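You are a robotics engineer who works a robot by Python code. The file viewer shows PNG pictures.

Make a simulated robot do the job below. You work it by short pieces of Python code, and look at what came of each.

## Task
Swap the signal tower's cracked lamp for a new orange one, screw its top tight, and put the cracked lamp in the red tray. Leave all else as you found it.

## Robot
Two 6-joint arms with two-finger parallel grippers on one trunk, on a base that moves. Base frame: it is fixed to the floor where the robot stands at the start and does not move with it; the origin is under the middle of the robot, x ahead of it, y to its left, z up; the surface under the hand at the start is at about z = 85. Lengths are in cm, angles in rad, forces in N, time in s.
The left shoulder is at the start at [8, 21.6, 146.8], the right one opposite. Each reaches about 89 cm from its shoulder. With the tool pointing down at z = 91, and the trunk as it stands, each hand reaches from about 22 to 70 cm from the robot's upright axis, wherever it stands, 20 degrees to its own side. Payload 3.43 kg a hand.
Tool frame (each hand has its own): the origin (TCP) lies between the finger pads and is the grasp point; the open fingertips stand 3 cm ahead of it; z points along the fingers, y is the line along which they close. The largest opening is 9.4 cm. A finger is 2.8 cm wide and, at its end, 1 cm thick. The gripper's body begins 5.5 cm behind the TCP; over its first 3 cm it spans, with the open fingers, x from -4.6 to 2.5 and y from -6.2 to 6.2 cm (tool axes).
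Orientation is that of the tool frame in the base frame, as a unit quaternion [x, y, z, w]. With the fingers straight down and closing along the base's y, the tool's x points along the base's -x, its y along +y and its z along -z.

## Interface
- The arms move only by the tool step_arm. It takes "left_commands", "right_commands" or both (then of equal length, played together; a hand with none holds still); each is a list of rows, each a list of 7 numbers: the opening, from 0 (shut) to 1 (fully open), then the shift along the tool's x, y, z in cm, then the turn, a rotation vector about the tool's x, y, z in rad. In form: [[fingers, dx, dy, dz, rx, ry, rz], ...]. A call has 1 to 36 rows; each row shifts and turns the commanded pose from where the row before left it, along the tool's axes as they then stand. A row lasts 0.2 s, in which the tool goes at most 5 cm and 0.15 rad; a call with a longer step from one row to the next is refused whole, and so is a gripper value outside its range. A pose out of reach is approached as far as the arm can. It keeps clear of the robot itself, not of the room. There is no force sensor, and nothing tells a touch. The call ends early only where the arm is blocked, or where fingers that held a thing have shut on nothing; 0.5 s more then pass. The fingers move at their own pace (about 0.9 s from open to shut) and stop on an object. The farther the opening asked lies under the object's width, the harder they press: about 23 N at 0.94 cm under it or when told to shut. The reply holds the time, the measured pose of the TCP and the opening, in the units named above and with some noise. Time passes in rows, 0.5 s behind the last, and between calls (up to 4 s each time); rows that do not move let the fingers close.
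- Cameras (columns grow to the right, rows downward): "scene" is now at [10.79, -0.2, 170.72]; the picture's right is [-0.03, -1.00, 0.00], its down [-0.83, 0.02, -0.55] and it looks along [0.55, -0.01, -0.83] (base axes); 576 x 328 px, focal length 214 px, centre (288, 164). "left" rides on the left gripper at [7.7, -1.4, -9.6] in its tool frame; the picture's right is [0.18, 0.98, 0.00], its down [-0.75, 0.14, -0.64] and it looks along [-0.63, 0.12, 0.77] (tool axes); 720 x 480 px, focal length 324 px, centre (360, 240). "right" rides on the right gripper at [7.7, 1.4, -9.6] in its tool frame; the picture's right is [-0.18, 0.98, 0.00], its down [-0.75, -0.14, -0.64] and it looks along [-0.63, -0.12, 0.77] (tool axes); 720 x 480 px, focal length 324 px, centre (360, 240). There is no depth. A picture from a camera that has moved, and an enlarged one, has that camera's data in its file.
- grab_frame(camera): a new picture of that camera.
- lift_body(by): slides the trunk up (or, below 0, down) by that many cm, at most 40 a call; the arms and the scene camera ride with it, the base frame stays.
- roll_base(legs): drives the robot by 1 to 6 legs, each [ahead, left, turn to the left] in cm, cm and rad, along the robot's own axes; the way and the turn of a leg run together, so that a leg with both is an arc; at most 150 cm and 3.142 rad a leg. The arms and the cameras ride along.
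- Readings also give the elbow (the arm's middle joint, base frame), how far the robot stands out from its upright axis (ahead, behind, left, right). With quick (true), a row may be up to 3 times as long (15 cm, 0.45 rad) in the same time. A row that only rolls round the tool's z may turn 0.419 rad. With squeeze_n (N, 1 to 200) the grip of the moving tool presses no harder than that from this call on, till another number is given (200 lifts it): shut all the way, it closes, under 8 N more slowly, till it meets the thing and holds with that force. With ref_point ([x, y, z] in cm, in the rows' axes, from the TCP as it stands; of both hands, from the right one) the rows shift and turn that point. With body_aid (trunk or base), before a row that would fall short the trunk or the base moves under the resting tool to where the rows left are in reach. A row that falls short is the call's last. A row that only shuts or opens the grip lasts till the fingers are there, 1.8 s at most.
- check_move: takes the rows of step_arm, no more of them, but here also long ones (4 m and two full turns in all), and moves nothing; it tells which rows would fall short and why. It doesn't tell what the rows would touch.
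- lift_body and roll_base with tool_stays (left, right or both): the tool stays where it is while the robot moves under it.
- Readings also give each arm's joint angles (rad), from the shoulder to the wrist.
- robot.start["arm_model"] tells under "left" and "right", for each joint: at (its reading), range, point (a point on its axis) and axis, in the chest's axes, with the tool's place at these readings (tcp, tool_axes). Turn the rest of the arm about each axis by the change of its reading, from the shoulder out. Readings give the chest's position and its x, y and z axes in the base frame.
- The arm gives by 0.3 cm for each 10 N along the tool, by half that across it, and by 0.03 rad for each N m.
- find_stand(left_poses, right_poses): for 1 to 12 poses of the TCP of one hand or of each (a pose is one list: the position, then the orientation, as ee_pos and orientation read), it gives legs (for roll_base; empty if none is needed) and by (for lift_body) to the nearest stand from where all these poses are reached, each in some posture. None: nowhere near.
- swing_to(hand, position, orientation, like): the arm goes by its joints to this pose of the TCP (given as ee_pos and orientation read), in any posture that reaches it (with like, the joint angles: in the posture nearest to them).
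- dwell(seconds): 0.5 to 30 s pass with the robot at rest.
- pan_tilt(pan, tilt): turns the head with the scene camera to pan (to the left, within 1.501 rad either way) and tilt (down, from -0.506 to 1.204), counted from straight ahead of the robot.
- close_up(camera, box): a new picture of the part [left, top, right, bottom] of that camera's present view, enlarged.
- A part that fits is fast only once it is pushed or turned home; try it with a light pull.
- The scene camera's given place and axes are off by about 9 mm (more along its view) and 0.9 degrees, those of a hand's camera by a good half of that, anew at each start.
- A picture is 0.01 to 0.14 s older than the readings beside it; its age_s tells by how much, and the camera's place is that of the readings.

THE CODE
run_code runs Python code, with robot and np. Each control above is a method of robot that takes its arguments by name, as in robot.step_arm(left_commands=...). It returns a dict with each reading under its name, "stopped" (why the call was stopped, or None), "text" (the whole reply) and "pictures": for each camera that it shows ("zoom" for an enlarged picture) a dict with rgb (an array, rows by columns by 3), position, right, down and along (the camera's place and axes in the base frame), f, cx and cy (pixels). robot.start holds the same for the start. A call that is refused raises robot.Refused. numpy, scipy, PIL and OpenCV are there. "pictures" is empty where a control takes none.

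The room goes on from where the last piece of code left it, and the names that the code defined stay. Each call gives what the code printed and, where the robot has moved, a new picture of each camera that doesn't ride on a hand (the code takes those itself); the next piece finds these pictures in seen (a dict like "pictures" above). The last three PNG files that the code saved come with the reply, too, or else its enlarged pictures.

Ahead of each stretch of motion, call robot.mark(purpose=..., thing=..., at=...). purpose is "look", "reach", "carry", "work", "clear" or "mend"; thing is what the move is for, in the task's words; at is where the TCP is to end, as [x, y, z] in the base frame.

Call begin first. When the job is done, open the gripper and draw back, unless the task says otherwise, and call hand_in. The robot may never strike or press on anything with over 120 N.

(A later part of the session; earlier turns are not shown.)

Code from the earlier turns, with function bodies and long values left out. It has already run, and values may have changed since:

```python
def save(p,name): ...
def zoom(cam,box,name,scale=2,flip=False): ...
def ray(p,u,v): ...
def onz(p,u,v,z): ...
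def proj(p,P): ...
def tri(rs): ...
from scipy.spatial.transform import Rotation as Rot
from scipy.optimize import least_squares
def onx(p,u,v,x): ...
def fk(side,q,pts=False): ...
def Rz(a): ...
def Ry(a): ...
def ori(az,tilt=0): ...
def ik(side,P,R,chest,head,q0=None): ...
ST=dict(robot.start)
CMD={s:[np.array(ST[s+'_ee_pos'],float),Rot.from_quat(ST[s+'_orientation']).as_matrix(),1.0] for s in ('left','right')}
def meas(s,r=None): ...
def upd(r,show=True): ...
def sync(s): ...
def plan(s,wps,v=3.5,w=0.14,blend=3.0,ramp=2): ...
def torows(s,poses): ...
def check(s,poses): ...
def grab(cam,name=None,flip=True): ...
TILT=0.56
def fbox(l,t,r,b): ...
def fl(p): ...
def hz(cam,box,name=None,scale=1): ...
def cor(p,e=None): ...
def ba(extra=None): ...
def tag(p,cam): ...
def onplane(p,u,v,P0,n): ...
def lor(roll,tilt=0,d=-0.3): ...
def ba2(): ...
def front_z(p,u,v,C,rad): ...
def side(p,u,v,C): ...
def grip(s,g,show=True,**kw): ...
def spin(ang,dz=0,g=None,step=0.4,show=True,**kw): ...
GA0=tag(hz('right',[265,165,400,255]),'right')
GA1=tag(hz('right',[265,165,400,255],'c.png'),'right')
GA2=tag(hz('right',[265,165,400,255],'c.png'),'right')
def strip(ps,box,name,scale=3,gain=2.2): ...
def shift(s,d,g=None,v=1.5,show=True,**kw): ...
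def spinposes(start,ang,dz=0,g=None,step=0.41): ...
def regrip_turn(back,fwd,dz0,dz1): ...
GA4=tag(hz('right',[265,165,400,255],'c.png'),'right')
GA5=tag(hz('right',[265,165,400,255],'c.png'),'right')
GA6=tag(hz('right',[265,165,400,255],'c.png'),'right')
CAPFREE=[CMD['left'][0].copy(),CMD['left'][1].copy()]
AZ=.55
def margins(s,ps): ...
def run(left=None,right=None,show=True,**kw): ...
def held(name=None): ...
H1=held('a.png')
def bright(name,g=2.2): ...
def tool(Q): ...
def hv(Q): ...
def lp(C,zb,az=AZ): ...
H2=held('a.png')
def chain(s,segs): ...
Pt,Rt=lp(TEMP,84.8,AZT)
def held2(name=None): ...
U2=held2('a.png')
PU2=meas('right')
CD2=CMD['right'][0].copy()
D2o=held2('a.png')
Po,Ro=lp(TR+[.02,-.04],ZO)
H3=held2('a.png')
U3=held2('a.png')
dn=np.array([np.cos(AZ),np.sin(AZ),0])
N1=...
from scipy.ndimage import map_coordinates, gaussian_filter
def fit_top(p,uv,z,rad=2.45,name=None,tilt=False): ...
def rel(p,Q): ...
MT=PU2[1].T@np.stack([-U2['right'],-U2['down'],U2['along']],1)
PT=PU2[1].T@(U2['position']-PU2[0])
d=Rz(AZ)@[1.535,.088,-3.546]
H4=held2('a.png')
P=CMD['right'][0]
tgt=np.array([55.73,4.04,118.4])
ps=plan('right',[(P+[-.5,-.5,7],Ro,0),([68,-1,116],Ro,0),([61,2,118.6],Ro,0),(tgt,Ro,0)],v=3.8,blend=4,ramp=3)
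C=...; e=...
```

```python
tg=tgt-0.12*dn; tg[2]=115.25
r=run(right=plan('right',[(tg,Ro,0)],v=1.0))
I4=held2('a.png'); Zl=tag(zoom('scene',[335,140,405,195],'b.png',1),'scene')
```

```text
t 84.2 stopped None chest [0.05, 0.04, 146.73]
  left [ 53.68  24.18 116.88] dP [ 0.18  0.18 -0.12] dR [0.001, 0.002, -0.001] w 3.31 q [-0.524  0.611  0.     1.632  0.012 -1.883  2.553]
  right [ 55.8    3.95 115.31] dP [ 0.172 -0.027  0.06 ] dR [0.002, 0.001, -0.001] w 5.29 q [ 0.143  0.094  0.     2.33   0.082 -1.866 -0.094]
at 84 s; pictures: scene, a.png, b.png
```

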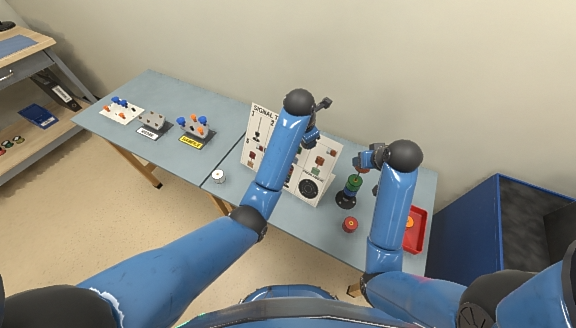

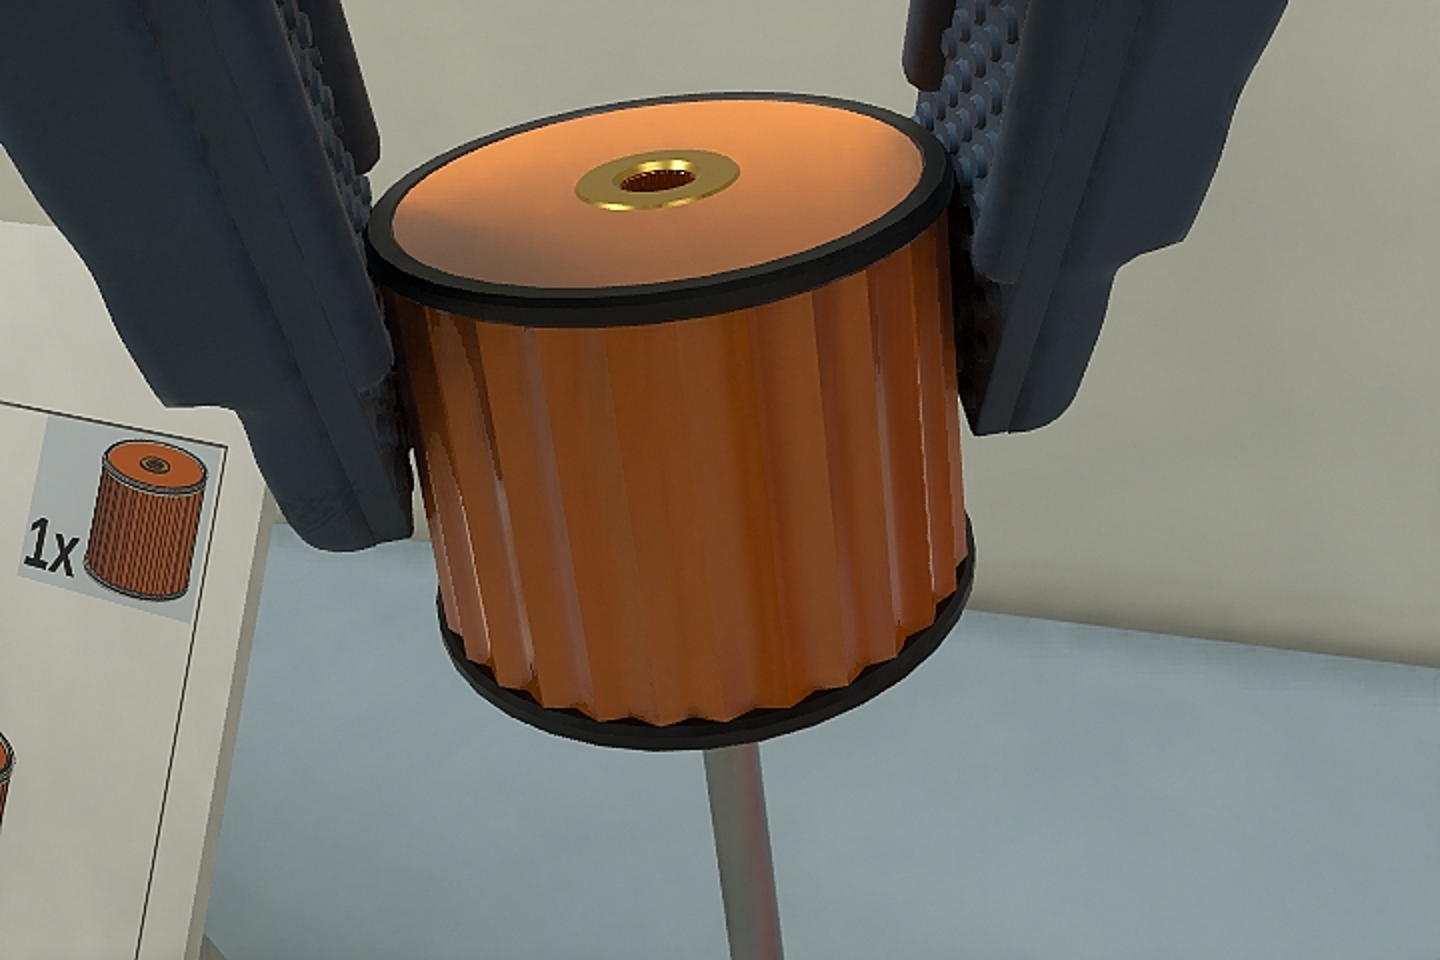

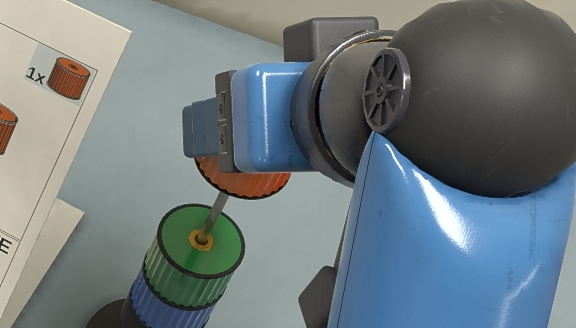

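```python
r=shift('right',[0,0,-.8],v=1.2)
if meas('right')[0][2]-CMD['right'][0][2]<.3:
    r=run(right=plan('right',[([tg[0]+.03,tg[1]+.01,106.2],Ro,0)],v=1.8,ramp=3))
I5=held2('a.png')
```

```text
t 85.1 stopped None chest [0.05, 0.04, 146.73]
  left [ 53.68  24.17 116.88] dP [ 0.18  0.17 -0.12] dR [0.001, 0.002, -0.001] w 3.31 q [-0.524  0.611  0.     1.632  0.012 -1.883  2.553]
  right [ 55.72   3.89 114.38] dP [ 0.092 -0.087 -0.07 ] dR [0.003, -0.001, -0.001] w 5.29 q [ 0.143  0.079  0.     2.318  0.08  -1.836 -0.096]
t 87.1 stopped None chest [0.04, -0.02, 146.84]
  left [ 53.62  24.17 116.92] dP [ 0.12  0.17 -0.08] dR [0.001, 0.002, -0.001] w 3.31 q [-0.524  0.611  0.     1.632  0.012 -1.883  2.553]
  right [ 55.6    4.02 106.38] dP [-0.058  0.033  0.18 ] dR [0.005, -0.005, 0.001] w 5.29 q [ 0.143 -0.054  0.     2.168  0.077 -1.552 -0.119]
at 87 s; pictures: scene, a.png
```

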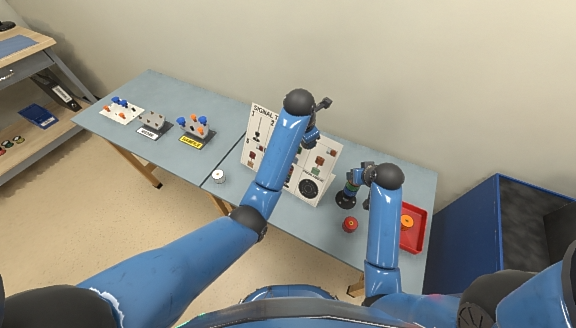

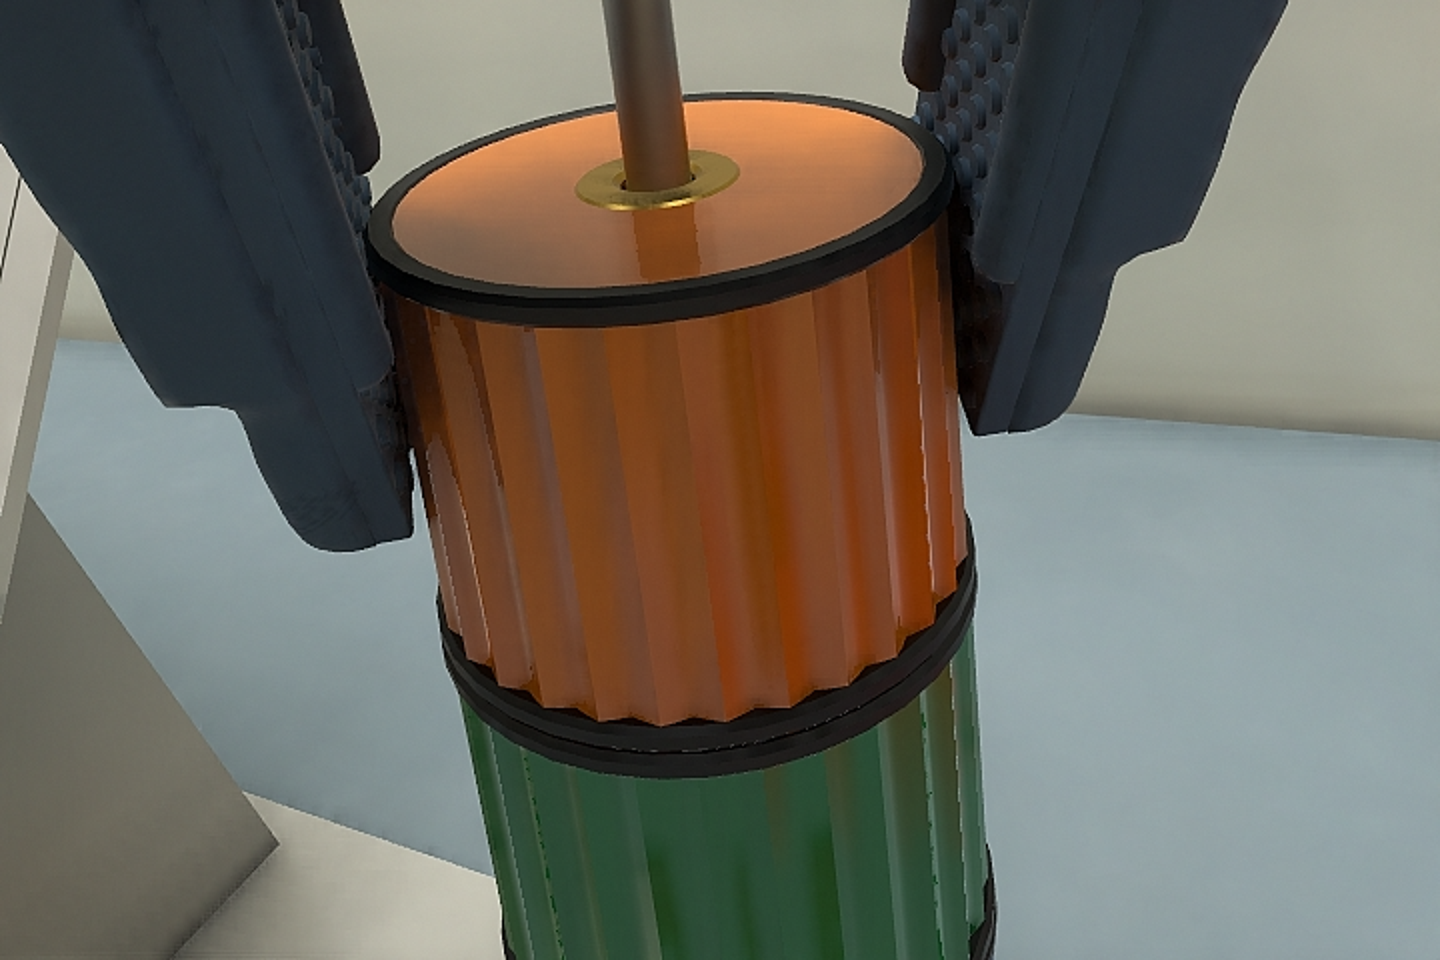

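```python
P=CMD['right'][0].copy()
robot.mark(purpose='clear',thing='new orange lamp',at=[float(v) for v in P-6.5*dn])
r=grip('right',.78)
Pg=CD2+[-.03,0,.1]
ps=plan('right',[(P-6.5*dn+[0,0,.2],Ro,.8),(CD2+[-.3,0,7],Rt,.8),(Pg,Rt,.78)],v=3,ramp=3); margins('right',ps)
if 'every row' in check('right',ps)['text']:
    robot.mark(purpose='reach',thing='red lamp',at=[float(v) for v in Pg])
    r=run(right=ps); H5=held2('b.png'); C,t,e=fit_top(H5,(656,172),ST['right_ee_pos'][2]-.35); q=rel(H5,C); print(C,q,e)
    if np.abs(q-[.96,-.225,-.33]).max()<.22 and e<.03:
        r=grip('right',0); H5=held2('a.png'); C,t,e=fit_top(H5,(656,172),ST['right_ee_pos'][2]-.35); print(C,rel(H5,C),e)
```

```text
t 87.8 stopped None chest [0.21, -0.0, 146.82]
  left [ 53.7   24.18 116.86] dP [ 0.2   0.18 -0.14] dR [0.001, 0.002, -0.001] w 3.31 q [-0.524  0.611  0.     1.632  0.012 -1.883  2.553]
  right [ 55.79   3.96 106.17] dP [ 0.132 -0.027 -0.03 ] dR [0.001, 0.004, 0.001] w 7.38 q [ 0.143 -0.052  0.     2.162  0.075 -1.557 -0.119]
right 12 min [ 0.079 -0.47   0.     1.957 -0.047 -1.557 -0.134] max [ 0.164 -0.078  0.     2.323  0.081 -0.946  0.088] err 0.0
every row is in reach
t 90.5 stopped None chest [-0.05, -0.06, 146.71]
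  left [ 53.66  24.17 116.89] dP [ 0.16  0.17 -0.11] dR [0.001, 0.002, -0.001] w 3.31 q [-0.524  0.611  0.     1.632  0.012 -1.883  2.553]
  right [45.23 -1.08 89.57] dP [-0.003  0.232  0.12 ] dR [0.001, 0.0, -0.004] w 7.38 q [ 0.086 -0.447  0.     1.957 -0.044 -0.949  0.087]
[45.464 -1.219 89.273] [ 0.14  -0.294 -0.109] 0.0311
at 91 s; pictures: scene, b.png
```

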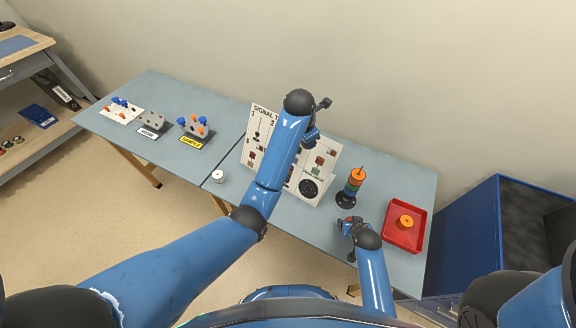

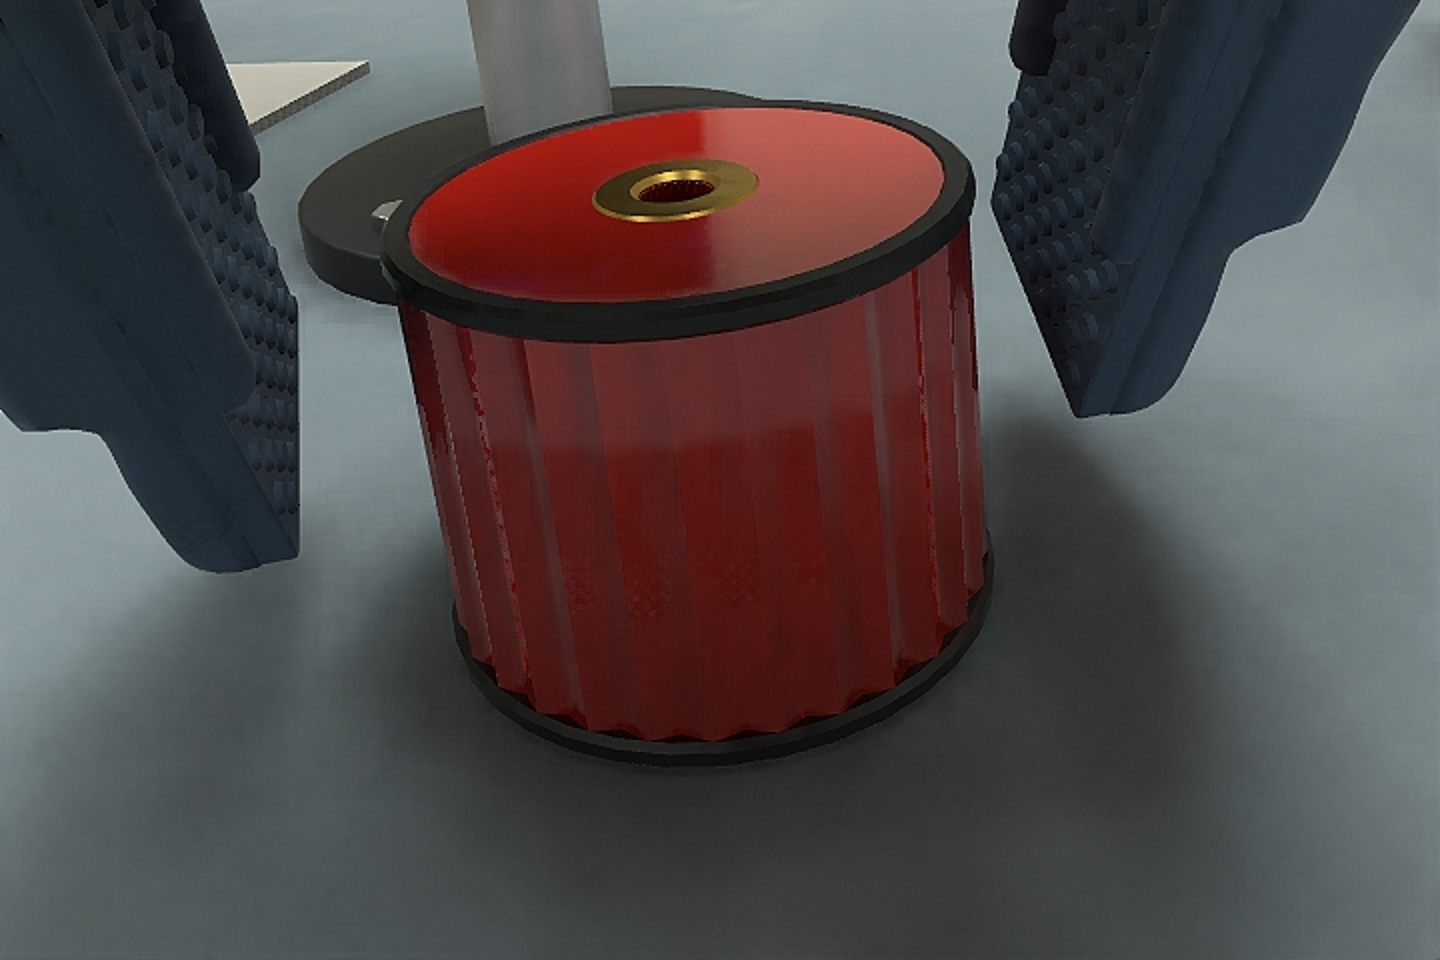

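```python
C,t,e=fit_top(H5,(676,190),88.95); print(rel(H5,C),e)
r=grip('right',0)
def fit_held(p,uv):
    q=cor(p); o,d=ray(q,uv[0]/2,uv[1]/2); best=None
    for dist in (12.3,12.6,12.9,13.2):
        C,t,e=fit_top(p,uv,(o+d*dist)[2])
        if best is None or e<best[2]: best=(C,rel(p,C),e)
    return best
H5=held2('b.png'); print(fit_held(H5,(658,190)))
tgt=np.array([55.8,4.08,118.4]); P=CMD['right'][0]
ps=plan('right',[(P+[0,0,7],Rt,0),([50,-1,116.3],Ro,0),(tgt,Ro,0)],v=3.8,blend=3,ramp=3); margins('right',ps)
if abs(ST['right_width']-5.3)<.08 and 'every row' in check('right',ps)['text']:
    robot.mark(purpose='carry',thing='red lamp',at=[55.8,4.08,110.6])
    r=run(right=ps); U5=held2('a.png'); print(fit_held(U5,(658,190)))
```

```text
[ 0.899 -0.376 -0.469] 0.0144
t 91.8 stopped None chest [-0.04, -0.06, 146.71]
  left [ 53.67  24.17 116.88] dP [ 0.17  0.17 -0.12] dR [0.001, 0.002, -0.001] w 3.31 q [-0.524  0.611  0.     1.632  0.012 -1.883  2.553]
  right [45.22 -1.11 89.55] dP [-0.013  0.202  0.1  ] dR [0.001, 0.0, -0.004] w 5.28 q [ 0.086 -0.447  0.     1.957 -0.042 -0.951  0.086]
(array([46.211, -0.859, 88.907]), array([ 0.983, -0.228, -0.463]), 0.0158)
right 13 min [ 0.086 -0.46   0.     1.986 -0.044 -1.981 -0.14 ] max [ 0.221  0.177  0.     2.533  0.116 -0.978  0.082] err 0.0
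every row is in reach
t 94.8 stopped None chest [-0.01, -0.05, 146.71]
  left [ 53.69  24.17 116.87] dP [ 0.19  0.17 -0.13] dR [0.001, 0.002, -0.001] w 3.31 q [-0.524  0.611  0.     1.632  0.012 -1.883  2.553]
  right [ 55.91   4.12 118.42] dP [0.11 0.04 0.02] dR [0.003, 0.001, -0.006] w 5.28 q [ 0.141  0.171  0.     2.363  0.08  -1.976 -0.079]
(array([ 56.722,   4.369, 117.6  ]), array([ 0.974, -0.229, -0.462]), 0.0148)
at 95 s; pictures: scene, b.png, a.png
```

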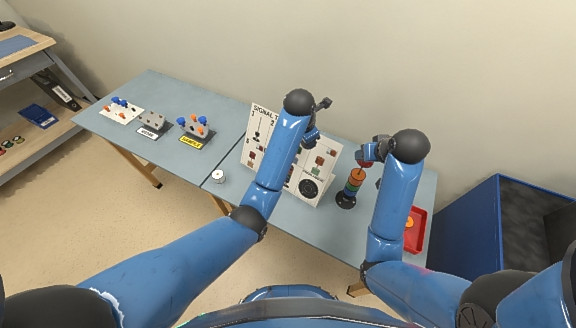

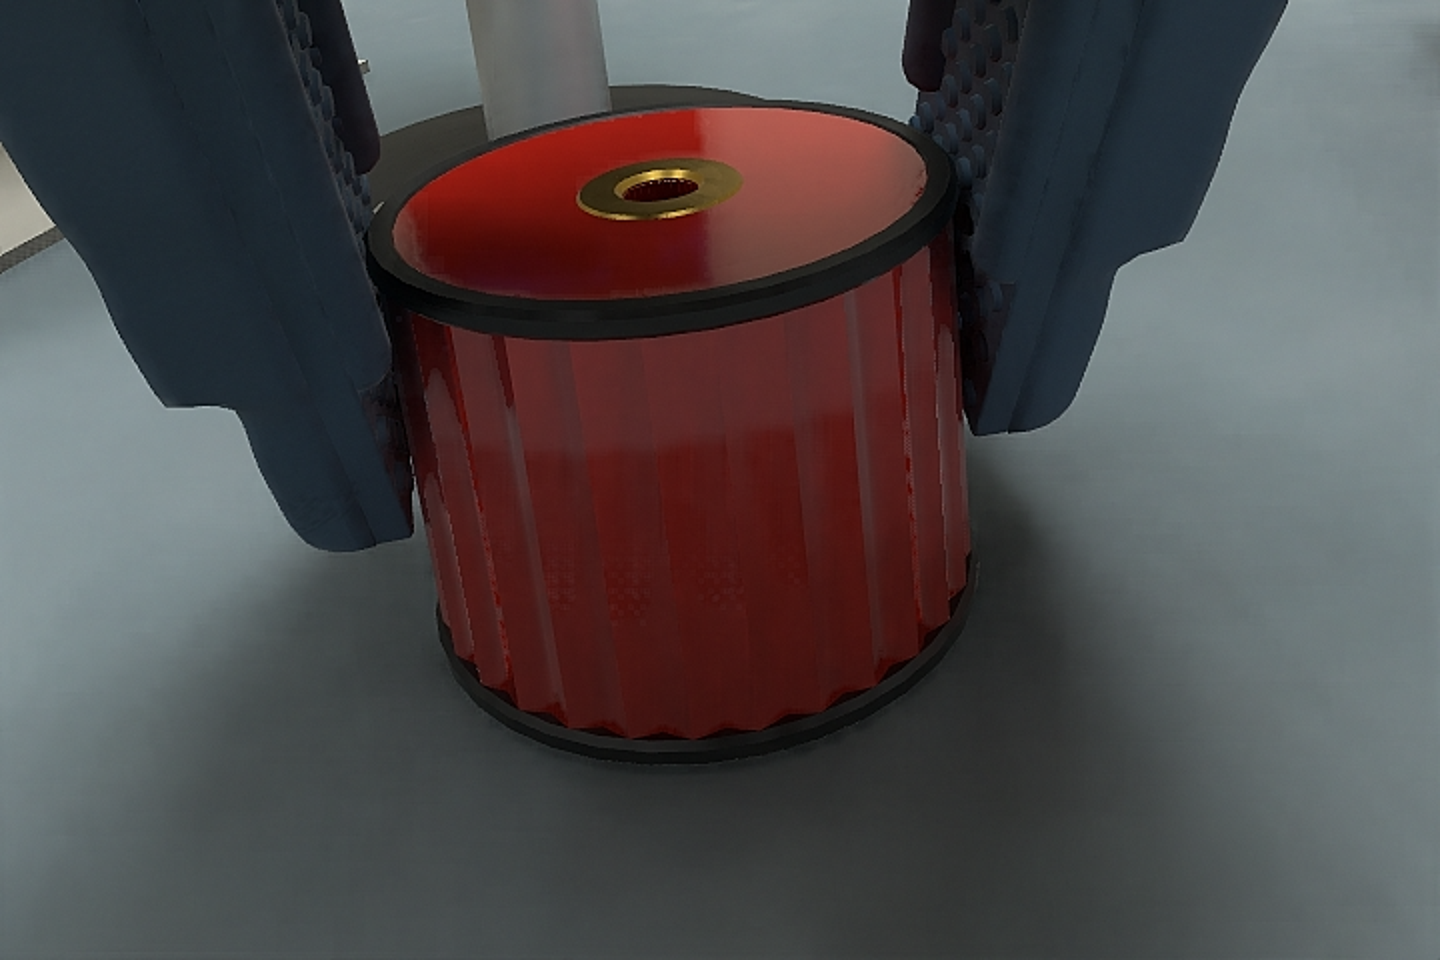

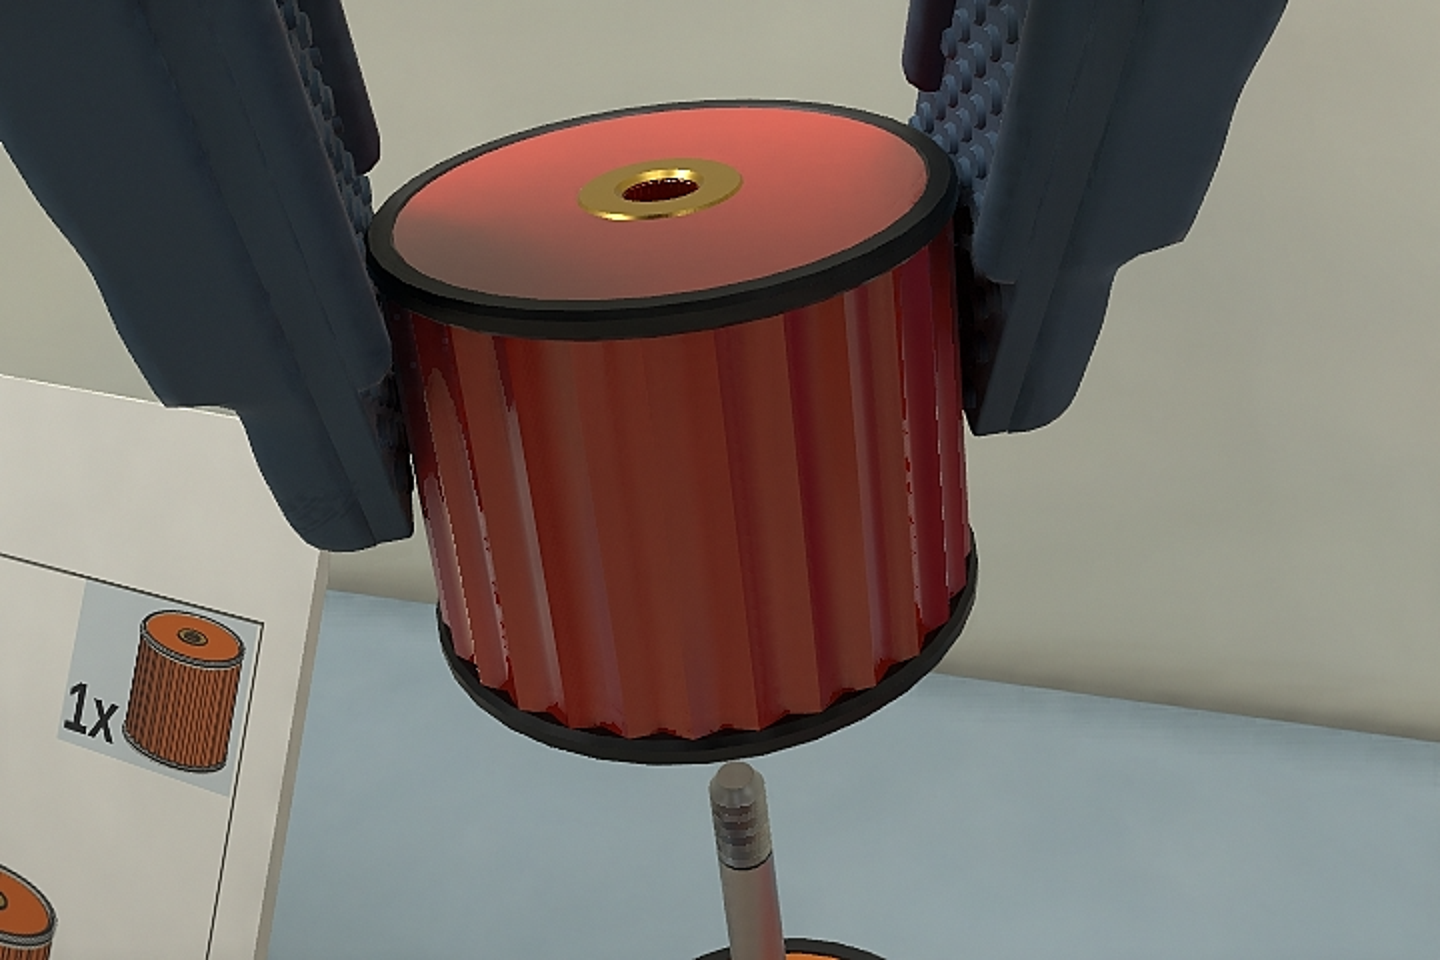

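```python
tg=tgt-0.1*dn+[0,-.02,0]; tg[2]=115.2
r=run(right=plan('right',[(tg,Ro,0)],v=1.0))
if meas('right')[0][2]-CMD['right'][0][2]<.25:
    r=run(right=plan('right',[([tg[0],tg[1],110.48],Ro,0)],v=1.4,ramp=3))
I6=held2('a.png')
```

```text
t 96.3 stopped None chest [-0.01, -0.04, 146.7]
  left [ 53.69  24.18 116.87] dP [ 0.19  0.18 -0.13] dR [0.001, 0.002, -0.001] w 3.31 q [-0.524  0.611  0.     1.632  0.012 -1.883  2.553]
  right [ 55.79   4.02 115.01] dP [ 0.075  0.012 -0.19 ] dR [0.003, 0.001, -0.006] w 5.28 q [ 0.14   0.096  0.     2.325  0.075 -1.861 -0.086]
t 98.1 stopped None chest [0.03, 0.06, 146.81]
  left [ 53.71  24.19 116.87] dP [ 0.21  0.19 -0.13] dR [0.001, 0.002, 0.002] w 3.31 q [-0.524  0.611  0.     1.632  0.012 -1.883  2.553]
  right [ 55.75   3.97 110.69] dP [ 0.035 -0.038  0.21 ] dR [0.002, 0.001, -0.008] w 5.27 q [ 0.14   0.007  0.     2.253  0.073 -1.703 -0.099]
at 98 s; pictures: scene, a.png
```

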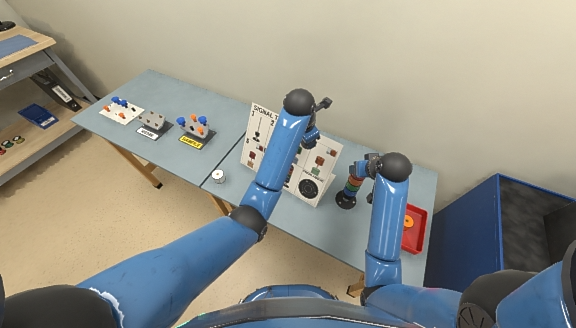

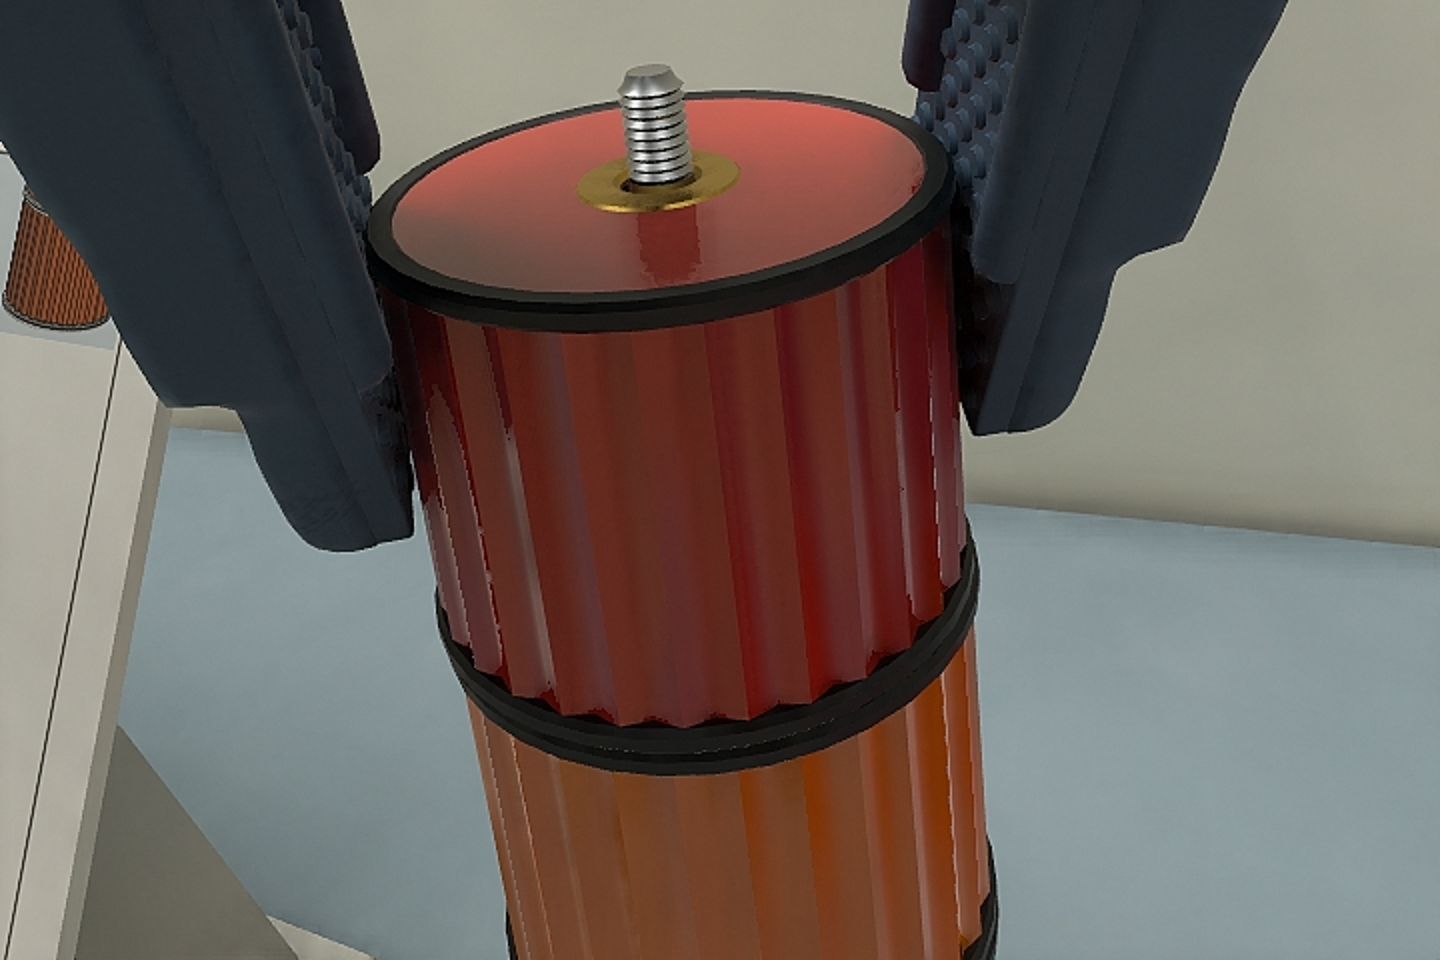

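```python
P=CMD['right'][0].copy()
robot.mark(purpose='clear',thing='red lamp',at=[50,-8,112.2])
r=grip('right',.8)
pr=plan('right',[(P-6*dn,Ro,.9),([50,-8,112.2],ori(1.1,.66),1)],v=2.6,w=.13,blend=2); margins('right',pr); c1=check('right',pr)
OFFL=np.array([-.15,-.17,.05])
pl=plan('left',[([56,13,116.8],Ry(-.17)@CAPFREE[1],0),(np.r_[CAPFREE[0][:2],116.2]+OFFL,CAPFREE[1],0)],v=3,ramp=3); margins('left',pl); print(len(pr),len(pl))
if 'every row' in c1['text']:
    robot.mark(purpose='carry',thing="signal tower's top",at=[56.45,4.4,114.4])
    r=run(right=pr,left=[tuple(CMD['left'])]*4+pl)
    G7=tag(hz('left',[270,215,480,355],'b.png',1),'left'); GA7=tag(hz('right',[265,165,400,255],'a.png',2),'right')
```

```text
t 98.8 stopped None chest [0.0, 0.05, 146.81]
  left [ 53.68  24.18 116.88] dP [ 0.18  0.18 -0.12] dR [0.001, 0.002, -0.001] w 3.31 q [-0.524  0.611  0.     1.632  0.012 -1.883  2.553]
  right [ 55.79   3.97 110.65] dP [ 0.075 -0.038  0.17 ] dR [0.004, 0.002, -0.007] w 7.48 q [ 0.14   0.009  0.     2.251  0.073 -1.702 -0.099]
right 9 min [ 0.144 -0.171  0.     2.272  0.075 -1.971 -0.909] max [ 0.746 -0.013  0.     2.439  0.695 -1.703 -0.109] err 0.0
every row is in reach
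left 10 min [-0.847  0.618  0.     0.908 -0.03  -1.934  2.569] max [-0.54   0.99   0.     1.622  0.005 -1.893  2.873] err 0.0
9 10
t 102.1 stopped None chest [-0.02, 0.03, 146.81]
  left [ 56.41   4.34 116.35] dP [0.07 0.1  0.1 ] dR [-0.002, 0.001, -0.002] w 3.31 q [-0.843  0.988  0.     0.913  0.002 -1.901  2.869]
  right [ 49.89  -8.1  112.11] dP [-0.11 -0.1  -0.09] dR [0.002, -0.002, -0.006] w 9.3 q [ 0.749 -0.103  0.     2.386  0.696 -1.967 -0.908]
at 102 s; pictures: scene, b.png, a.png
```

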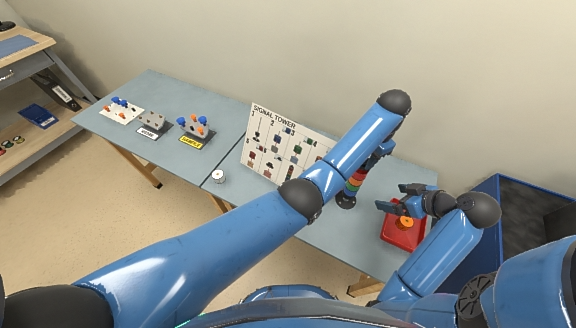

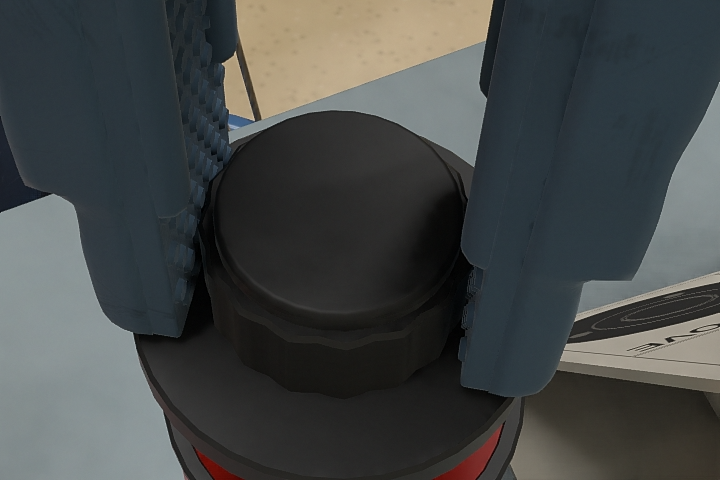

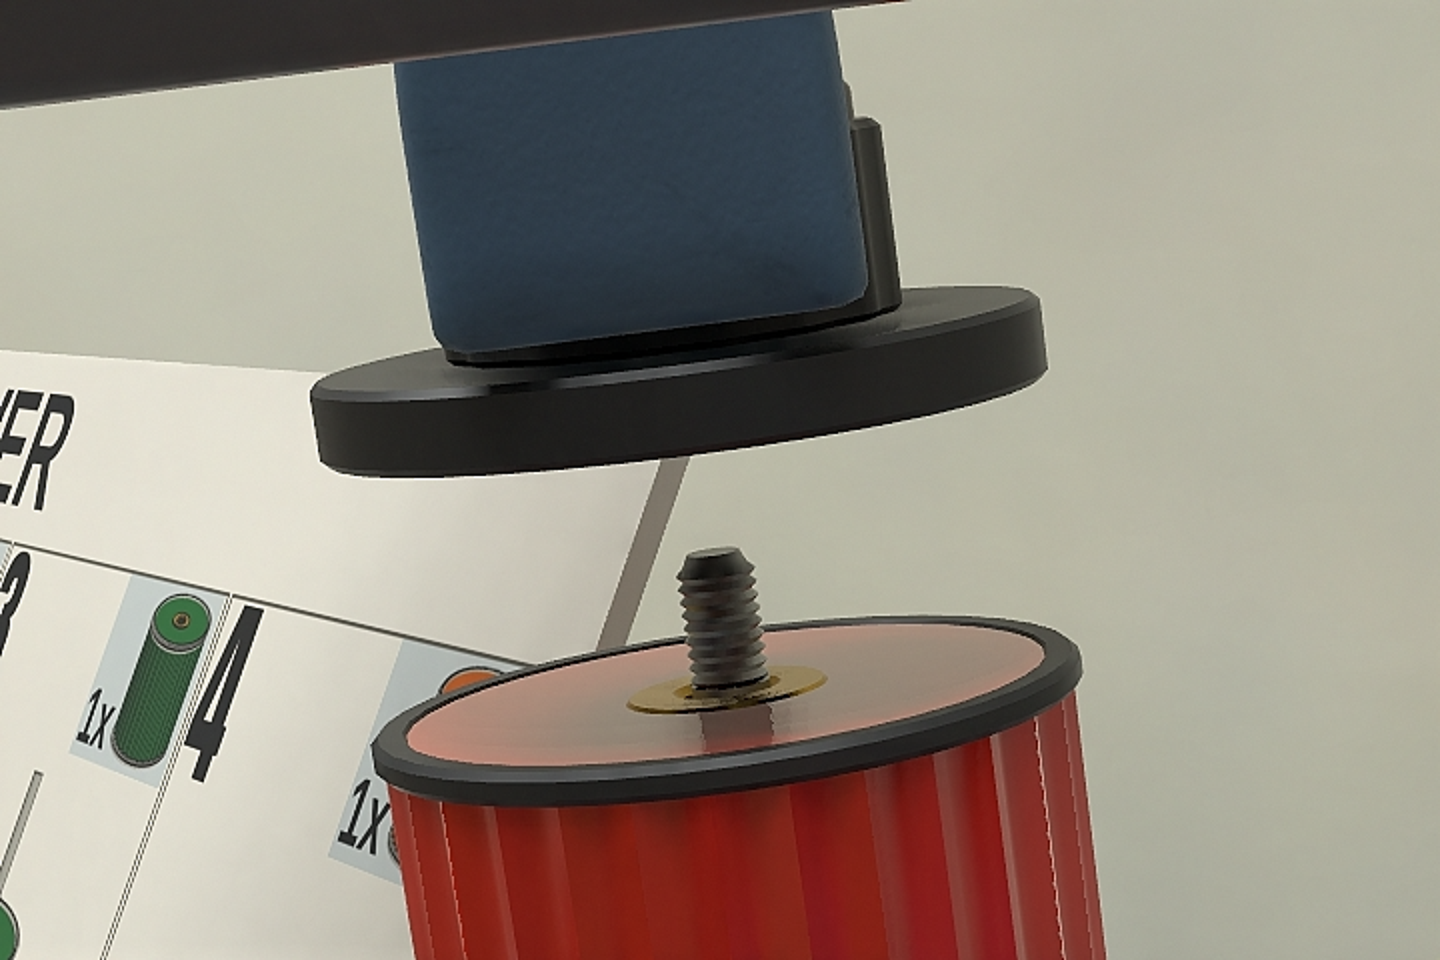

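```python
rod=onz(cor(GA7),714/2,553/2,111.13); Cc=np.array([56.5,4.4])
print('right cam: cap',side(GA7,315/2,430/2,Cc),side(GA7,1045/2,335/2,Cc),'lamp',side(GA7,372/2,755/2,Cc),side(GA7,1083/2,668/2,Cc),'rod',side(GA7,715.5/2,573/2,Cc))
G7b=tag(hz('left',[290,290,440,390],'a.png',2),'left'); bright('a.png',1.5)
```

```text
right cam: cap -2.7723117633098955 2.643970248427463 lamp -2.753408780877665 2.6319605570488775 rod -0.02578504222506517
at 102 s; pictures: a.png
```

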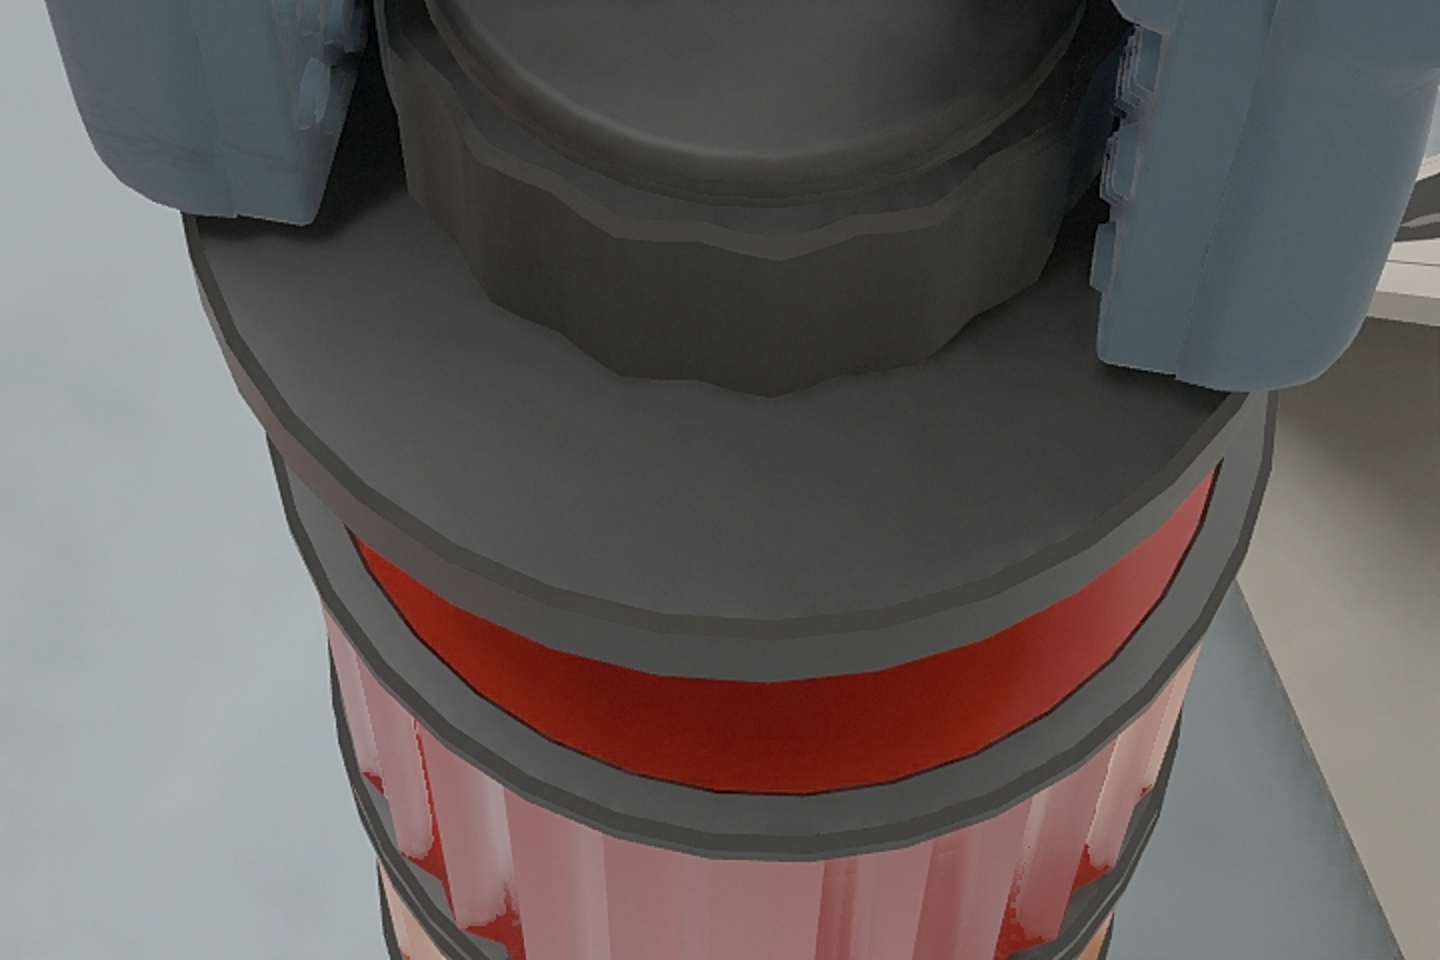

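```python
a=side(G7b,184/2,213/2,Cc); b=side(G7b,266/2,430/2,Cc); c=side(G7b,1279/2,400/2,Cc); print(a,b,c)
off=(b+c)/2-(a+2.71); print('lamp to the right of cap in left view',off)
d=np.clip(off,-.15,.15)*np.array([np.sin(2.58),-np.cos(2.58),0])+.04*np.array([.89,-.45,0]); print(d)
r=run(left=plan('left',[(CMD['left'][0]+d+[0,0,-.7],None,0),(CMD['left'][0]+d+[0,0,-1.65],None,0)],v=.6,blend=.2))
GA8=tag(hz('right',[265,165,400,255],'c.png'),'right'); strip([GA0,GA6,GA8],[300,270,400,410],'a.png',4)
```

```text
-2.877663225101728 -2.756241904730162 2.5623388178473814
lamp to the right of cap in left view 0.0707116816603377
[0.073 0.042 0.   ]
t 103.4 stopped None chest [0.01, 0.07, 146.8]
  left [ 56.5    4.44 114.41] dP [ 0.087  0.158 -0.19 ] dR [0.0, -0.0, -0.002] w 3.31 q [-0.843  0.976  0.     0.881  0.    -1.857  2.869]
  right [ 49.91  -8.07 112.1 ] dP [-0.09 -0.07 -0.1 ] dR [0.003, -0.001, -0.003] w 9.3 q [ 0.749 -0.103  0.     2.386  0.696 -1.967 -0.908]
at 103 s; pictures: scene, c.png, a.png
```

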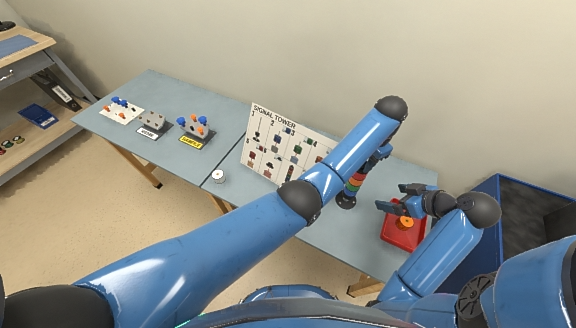

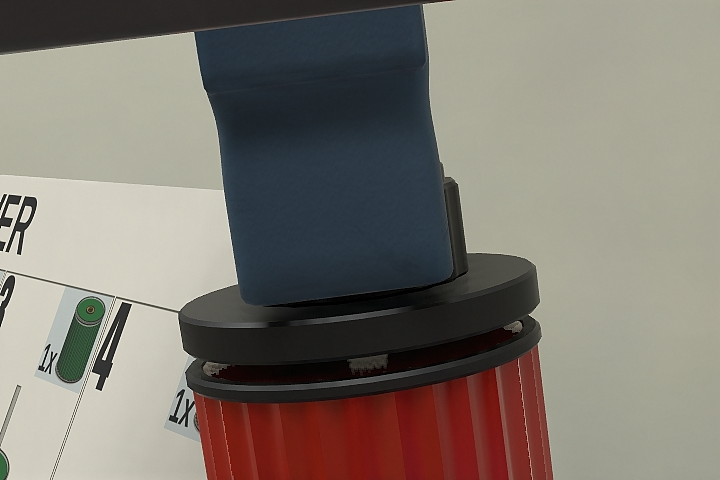

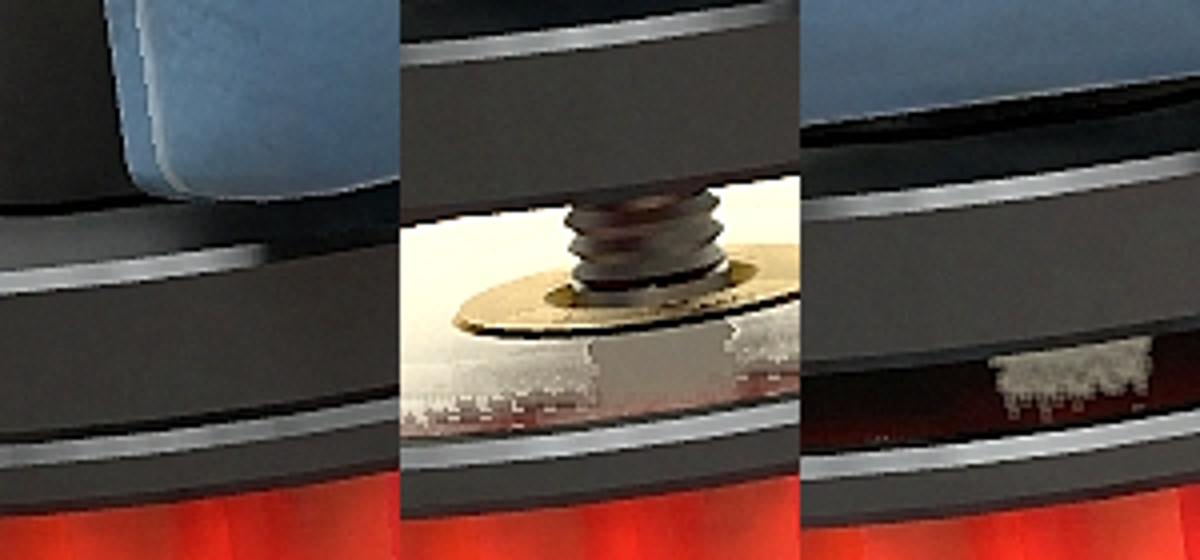

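```python
def gap(p):
    g=p['rgb'].astype(float); out=[]
    for col in range(290,345,6):
        v=gaussian_filter(g[:,col:col+3,2].mean(1),1.2); red=g[:,col:col+3,0].mean(1)-g[:,col:col+3,2].mean(1)
        r0=370+np.argmax(red[370:]>35); lo=r0-26+np.argmax(v[r0-26:r0-6]); seg=v[lo-72:lo-36]; hi=lo-72+np.argmax(seg-gaussian_filter(v,5)[lo-72:lo-36])
        sub=lambda i:i+.5*(v[i-1]-v[i+1])/(v[i-1]-2*v[i]+v[i+1])
        out.append(sub(lo)-sub(hi))
    return round(float(np.median(out)),2)
print([gap(p) for p in (GA0,GA1,GA2,GA4,GA5,GA8)])
robot.mark(purpose='work',thing="signal tower's top",at=[56.45,4.4,114.1])
P,R,g=CMD['left']; st=(P+[0,0,-.15],R,0)
r=run(left=[st]+spinposes(st,-5.76,-.1,step=.36)); BACK=5.76
G9=tag(hz('left',[270,215,480,355],'b.png',1),'left'); GA9=tag(hz('right',[265,165,400,255],'c.png'),'right'); print(gap(GA9)); strip([GA0,GA8,GA9],[300,270,400,410],'a.png',4)
```

```text
[43.66, 44.3, 49.64, 56.16, 63.22, 64.6]
t 107.2 stopped None chest [-0.11, -0.08, 146.78]
  left [ 56.42   4.39 114.35] dP [0.007 0.108 0.   ] dR [0.0, -0.0, -0.006] w 3.31 q [-0.843  0.976  0.     0.876  0.    -1.854 -2.896]
  right [ 49.88  -8.09 112.11] dP [-0.12 -0.09 -0.09] dR [0.002, -0.002, -0.006] w 9.3 q [ 0.749 -0.103  0.     2.386  0.696 -1.967 -0.908]
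57.77
at 107 s; pictures: scene, b.png, c.png, a.png
```

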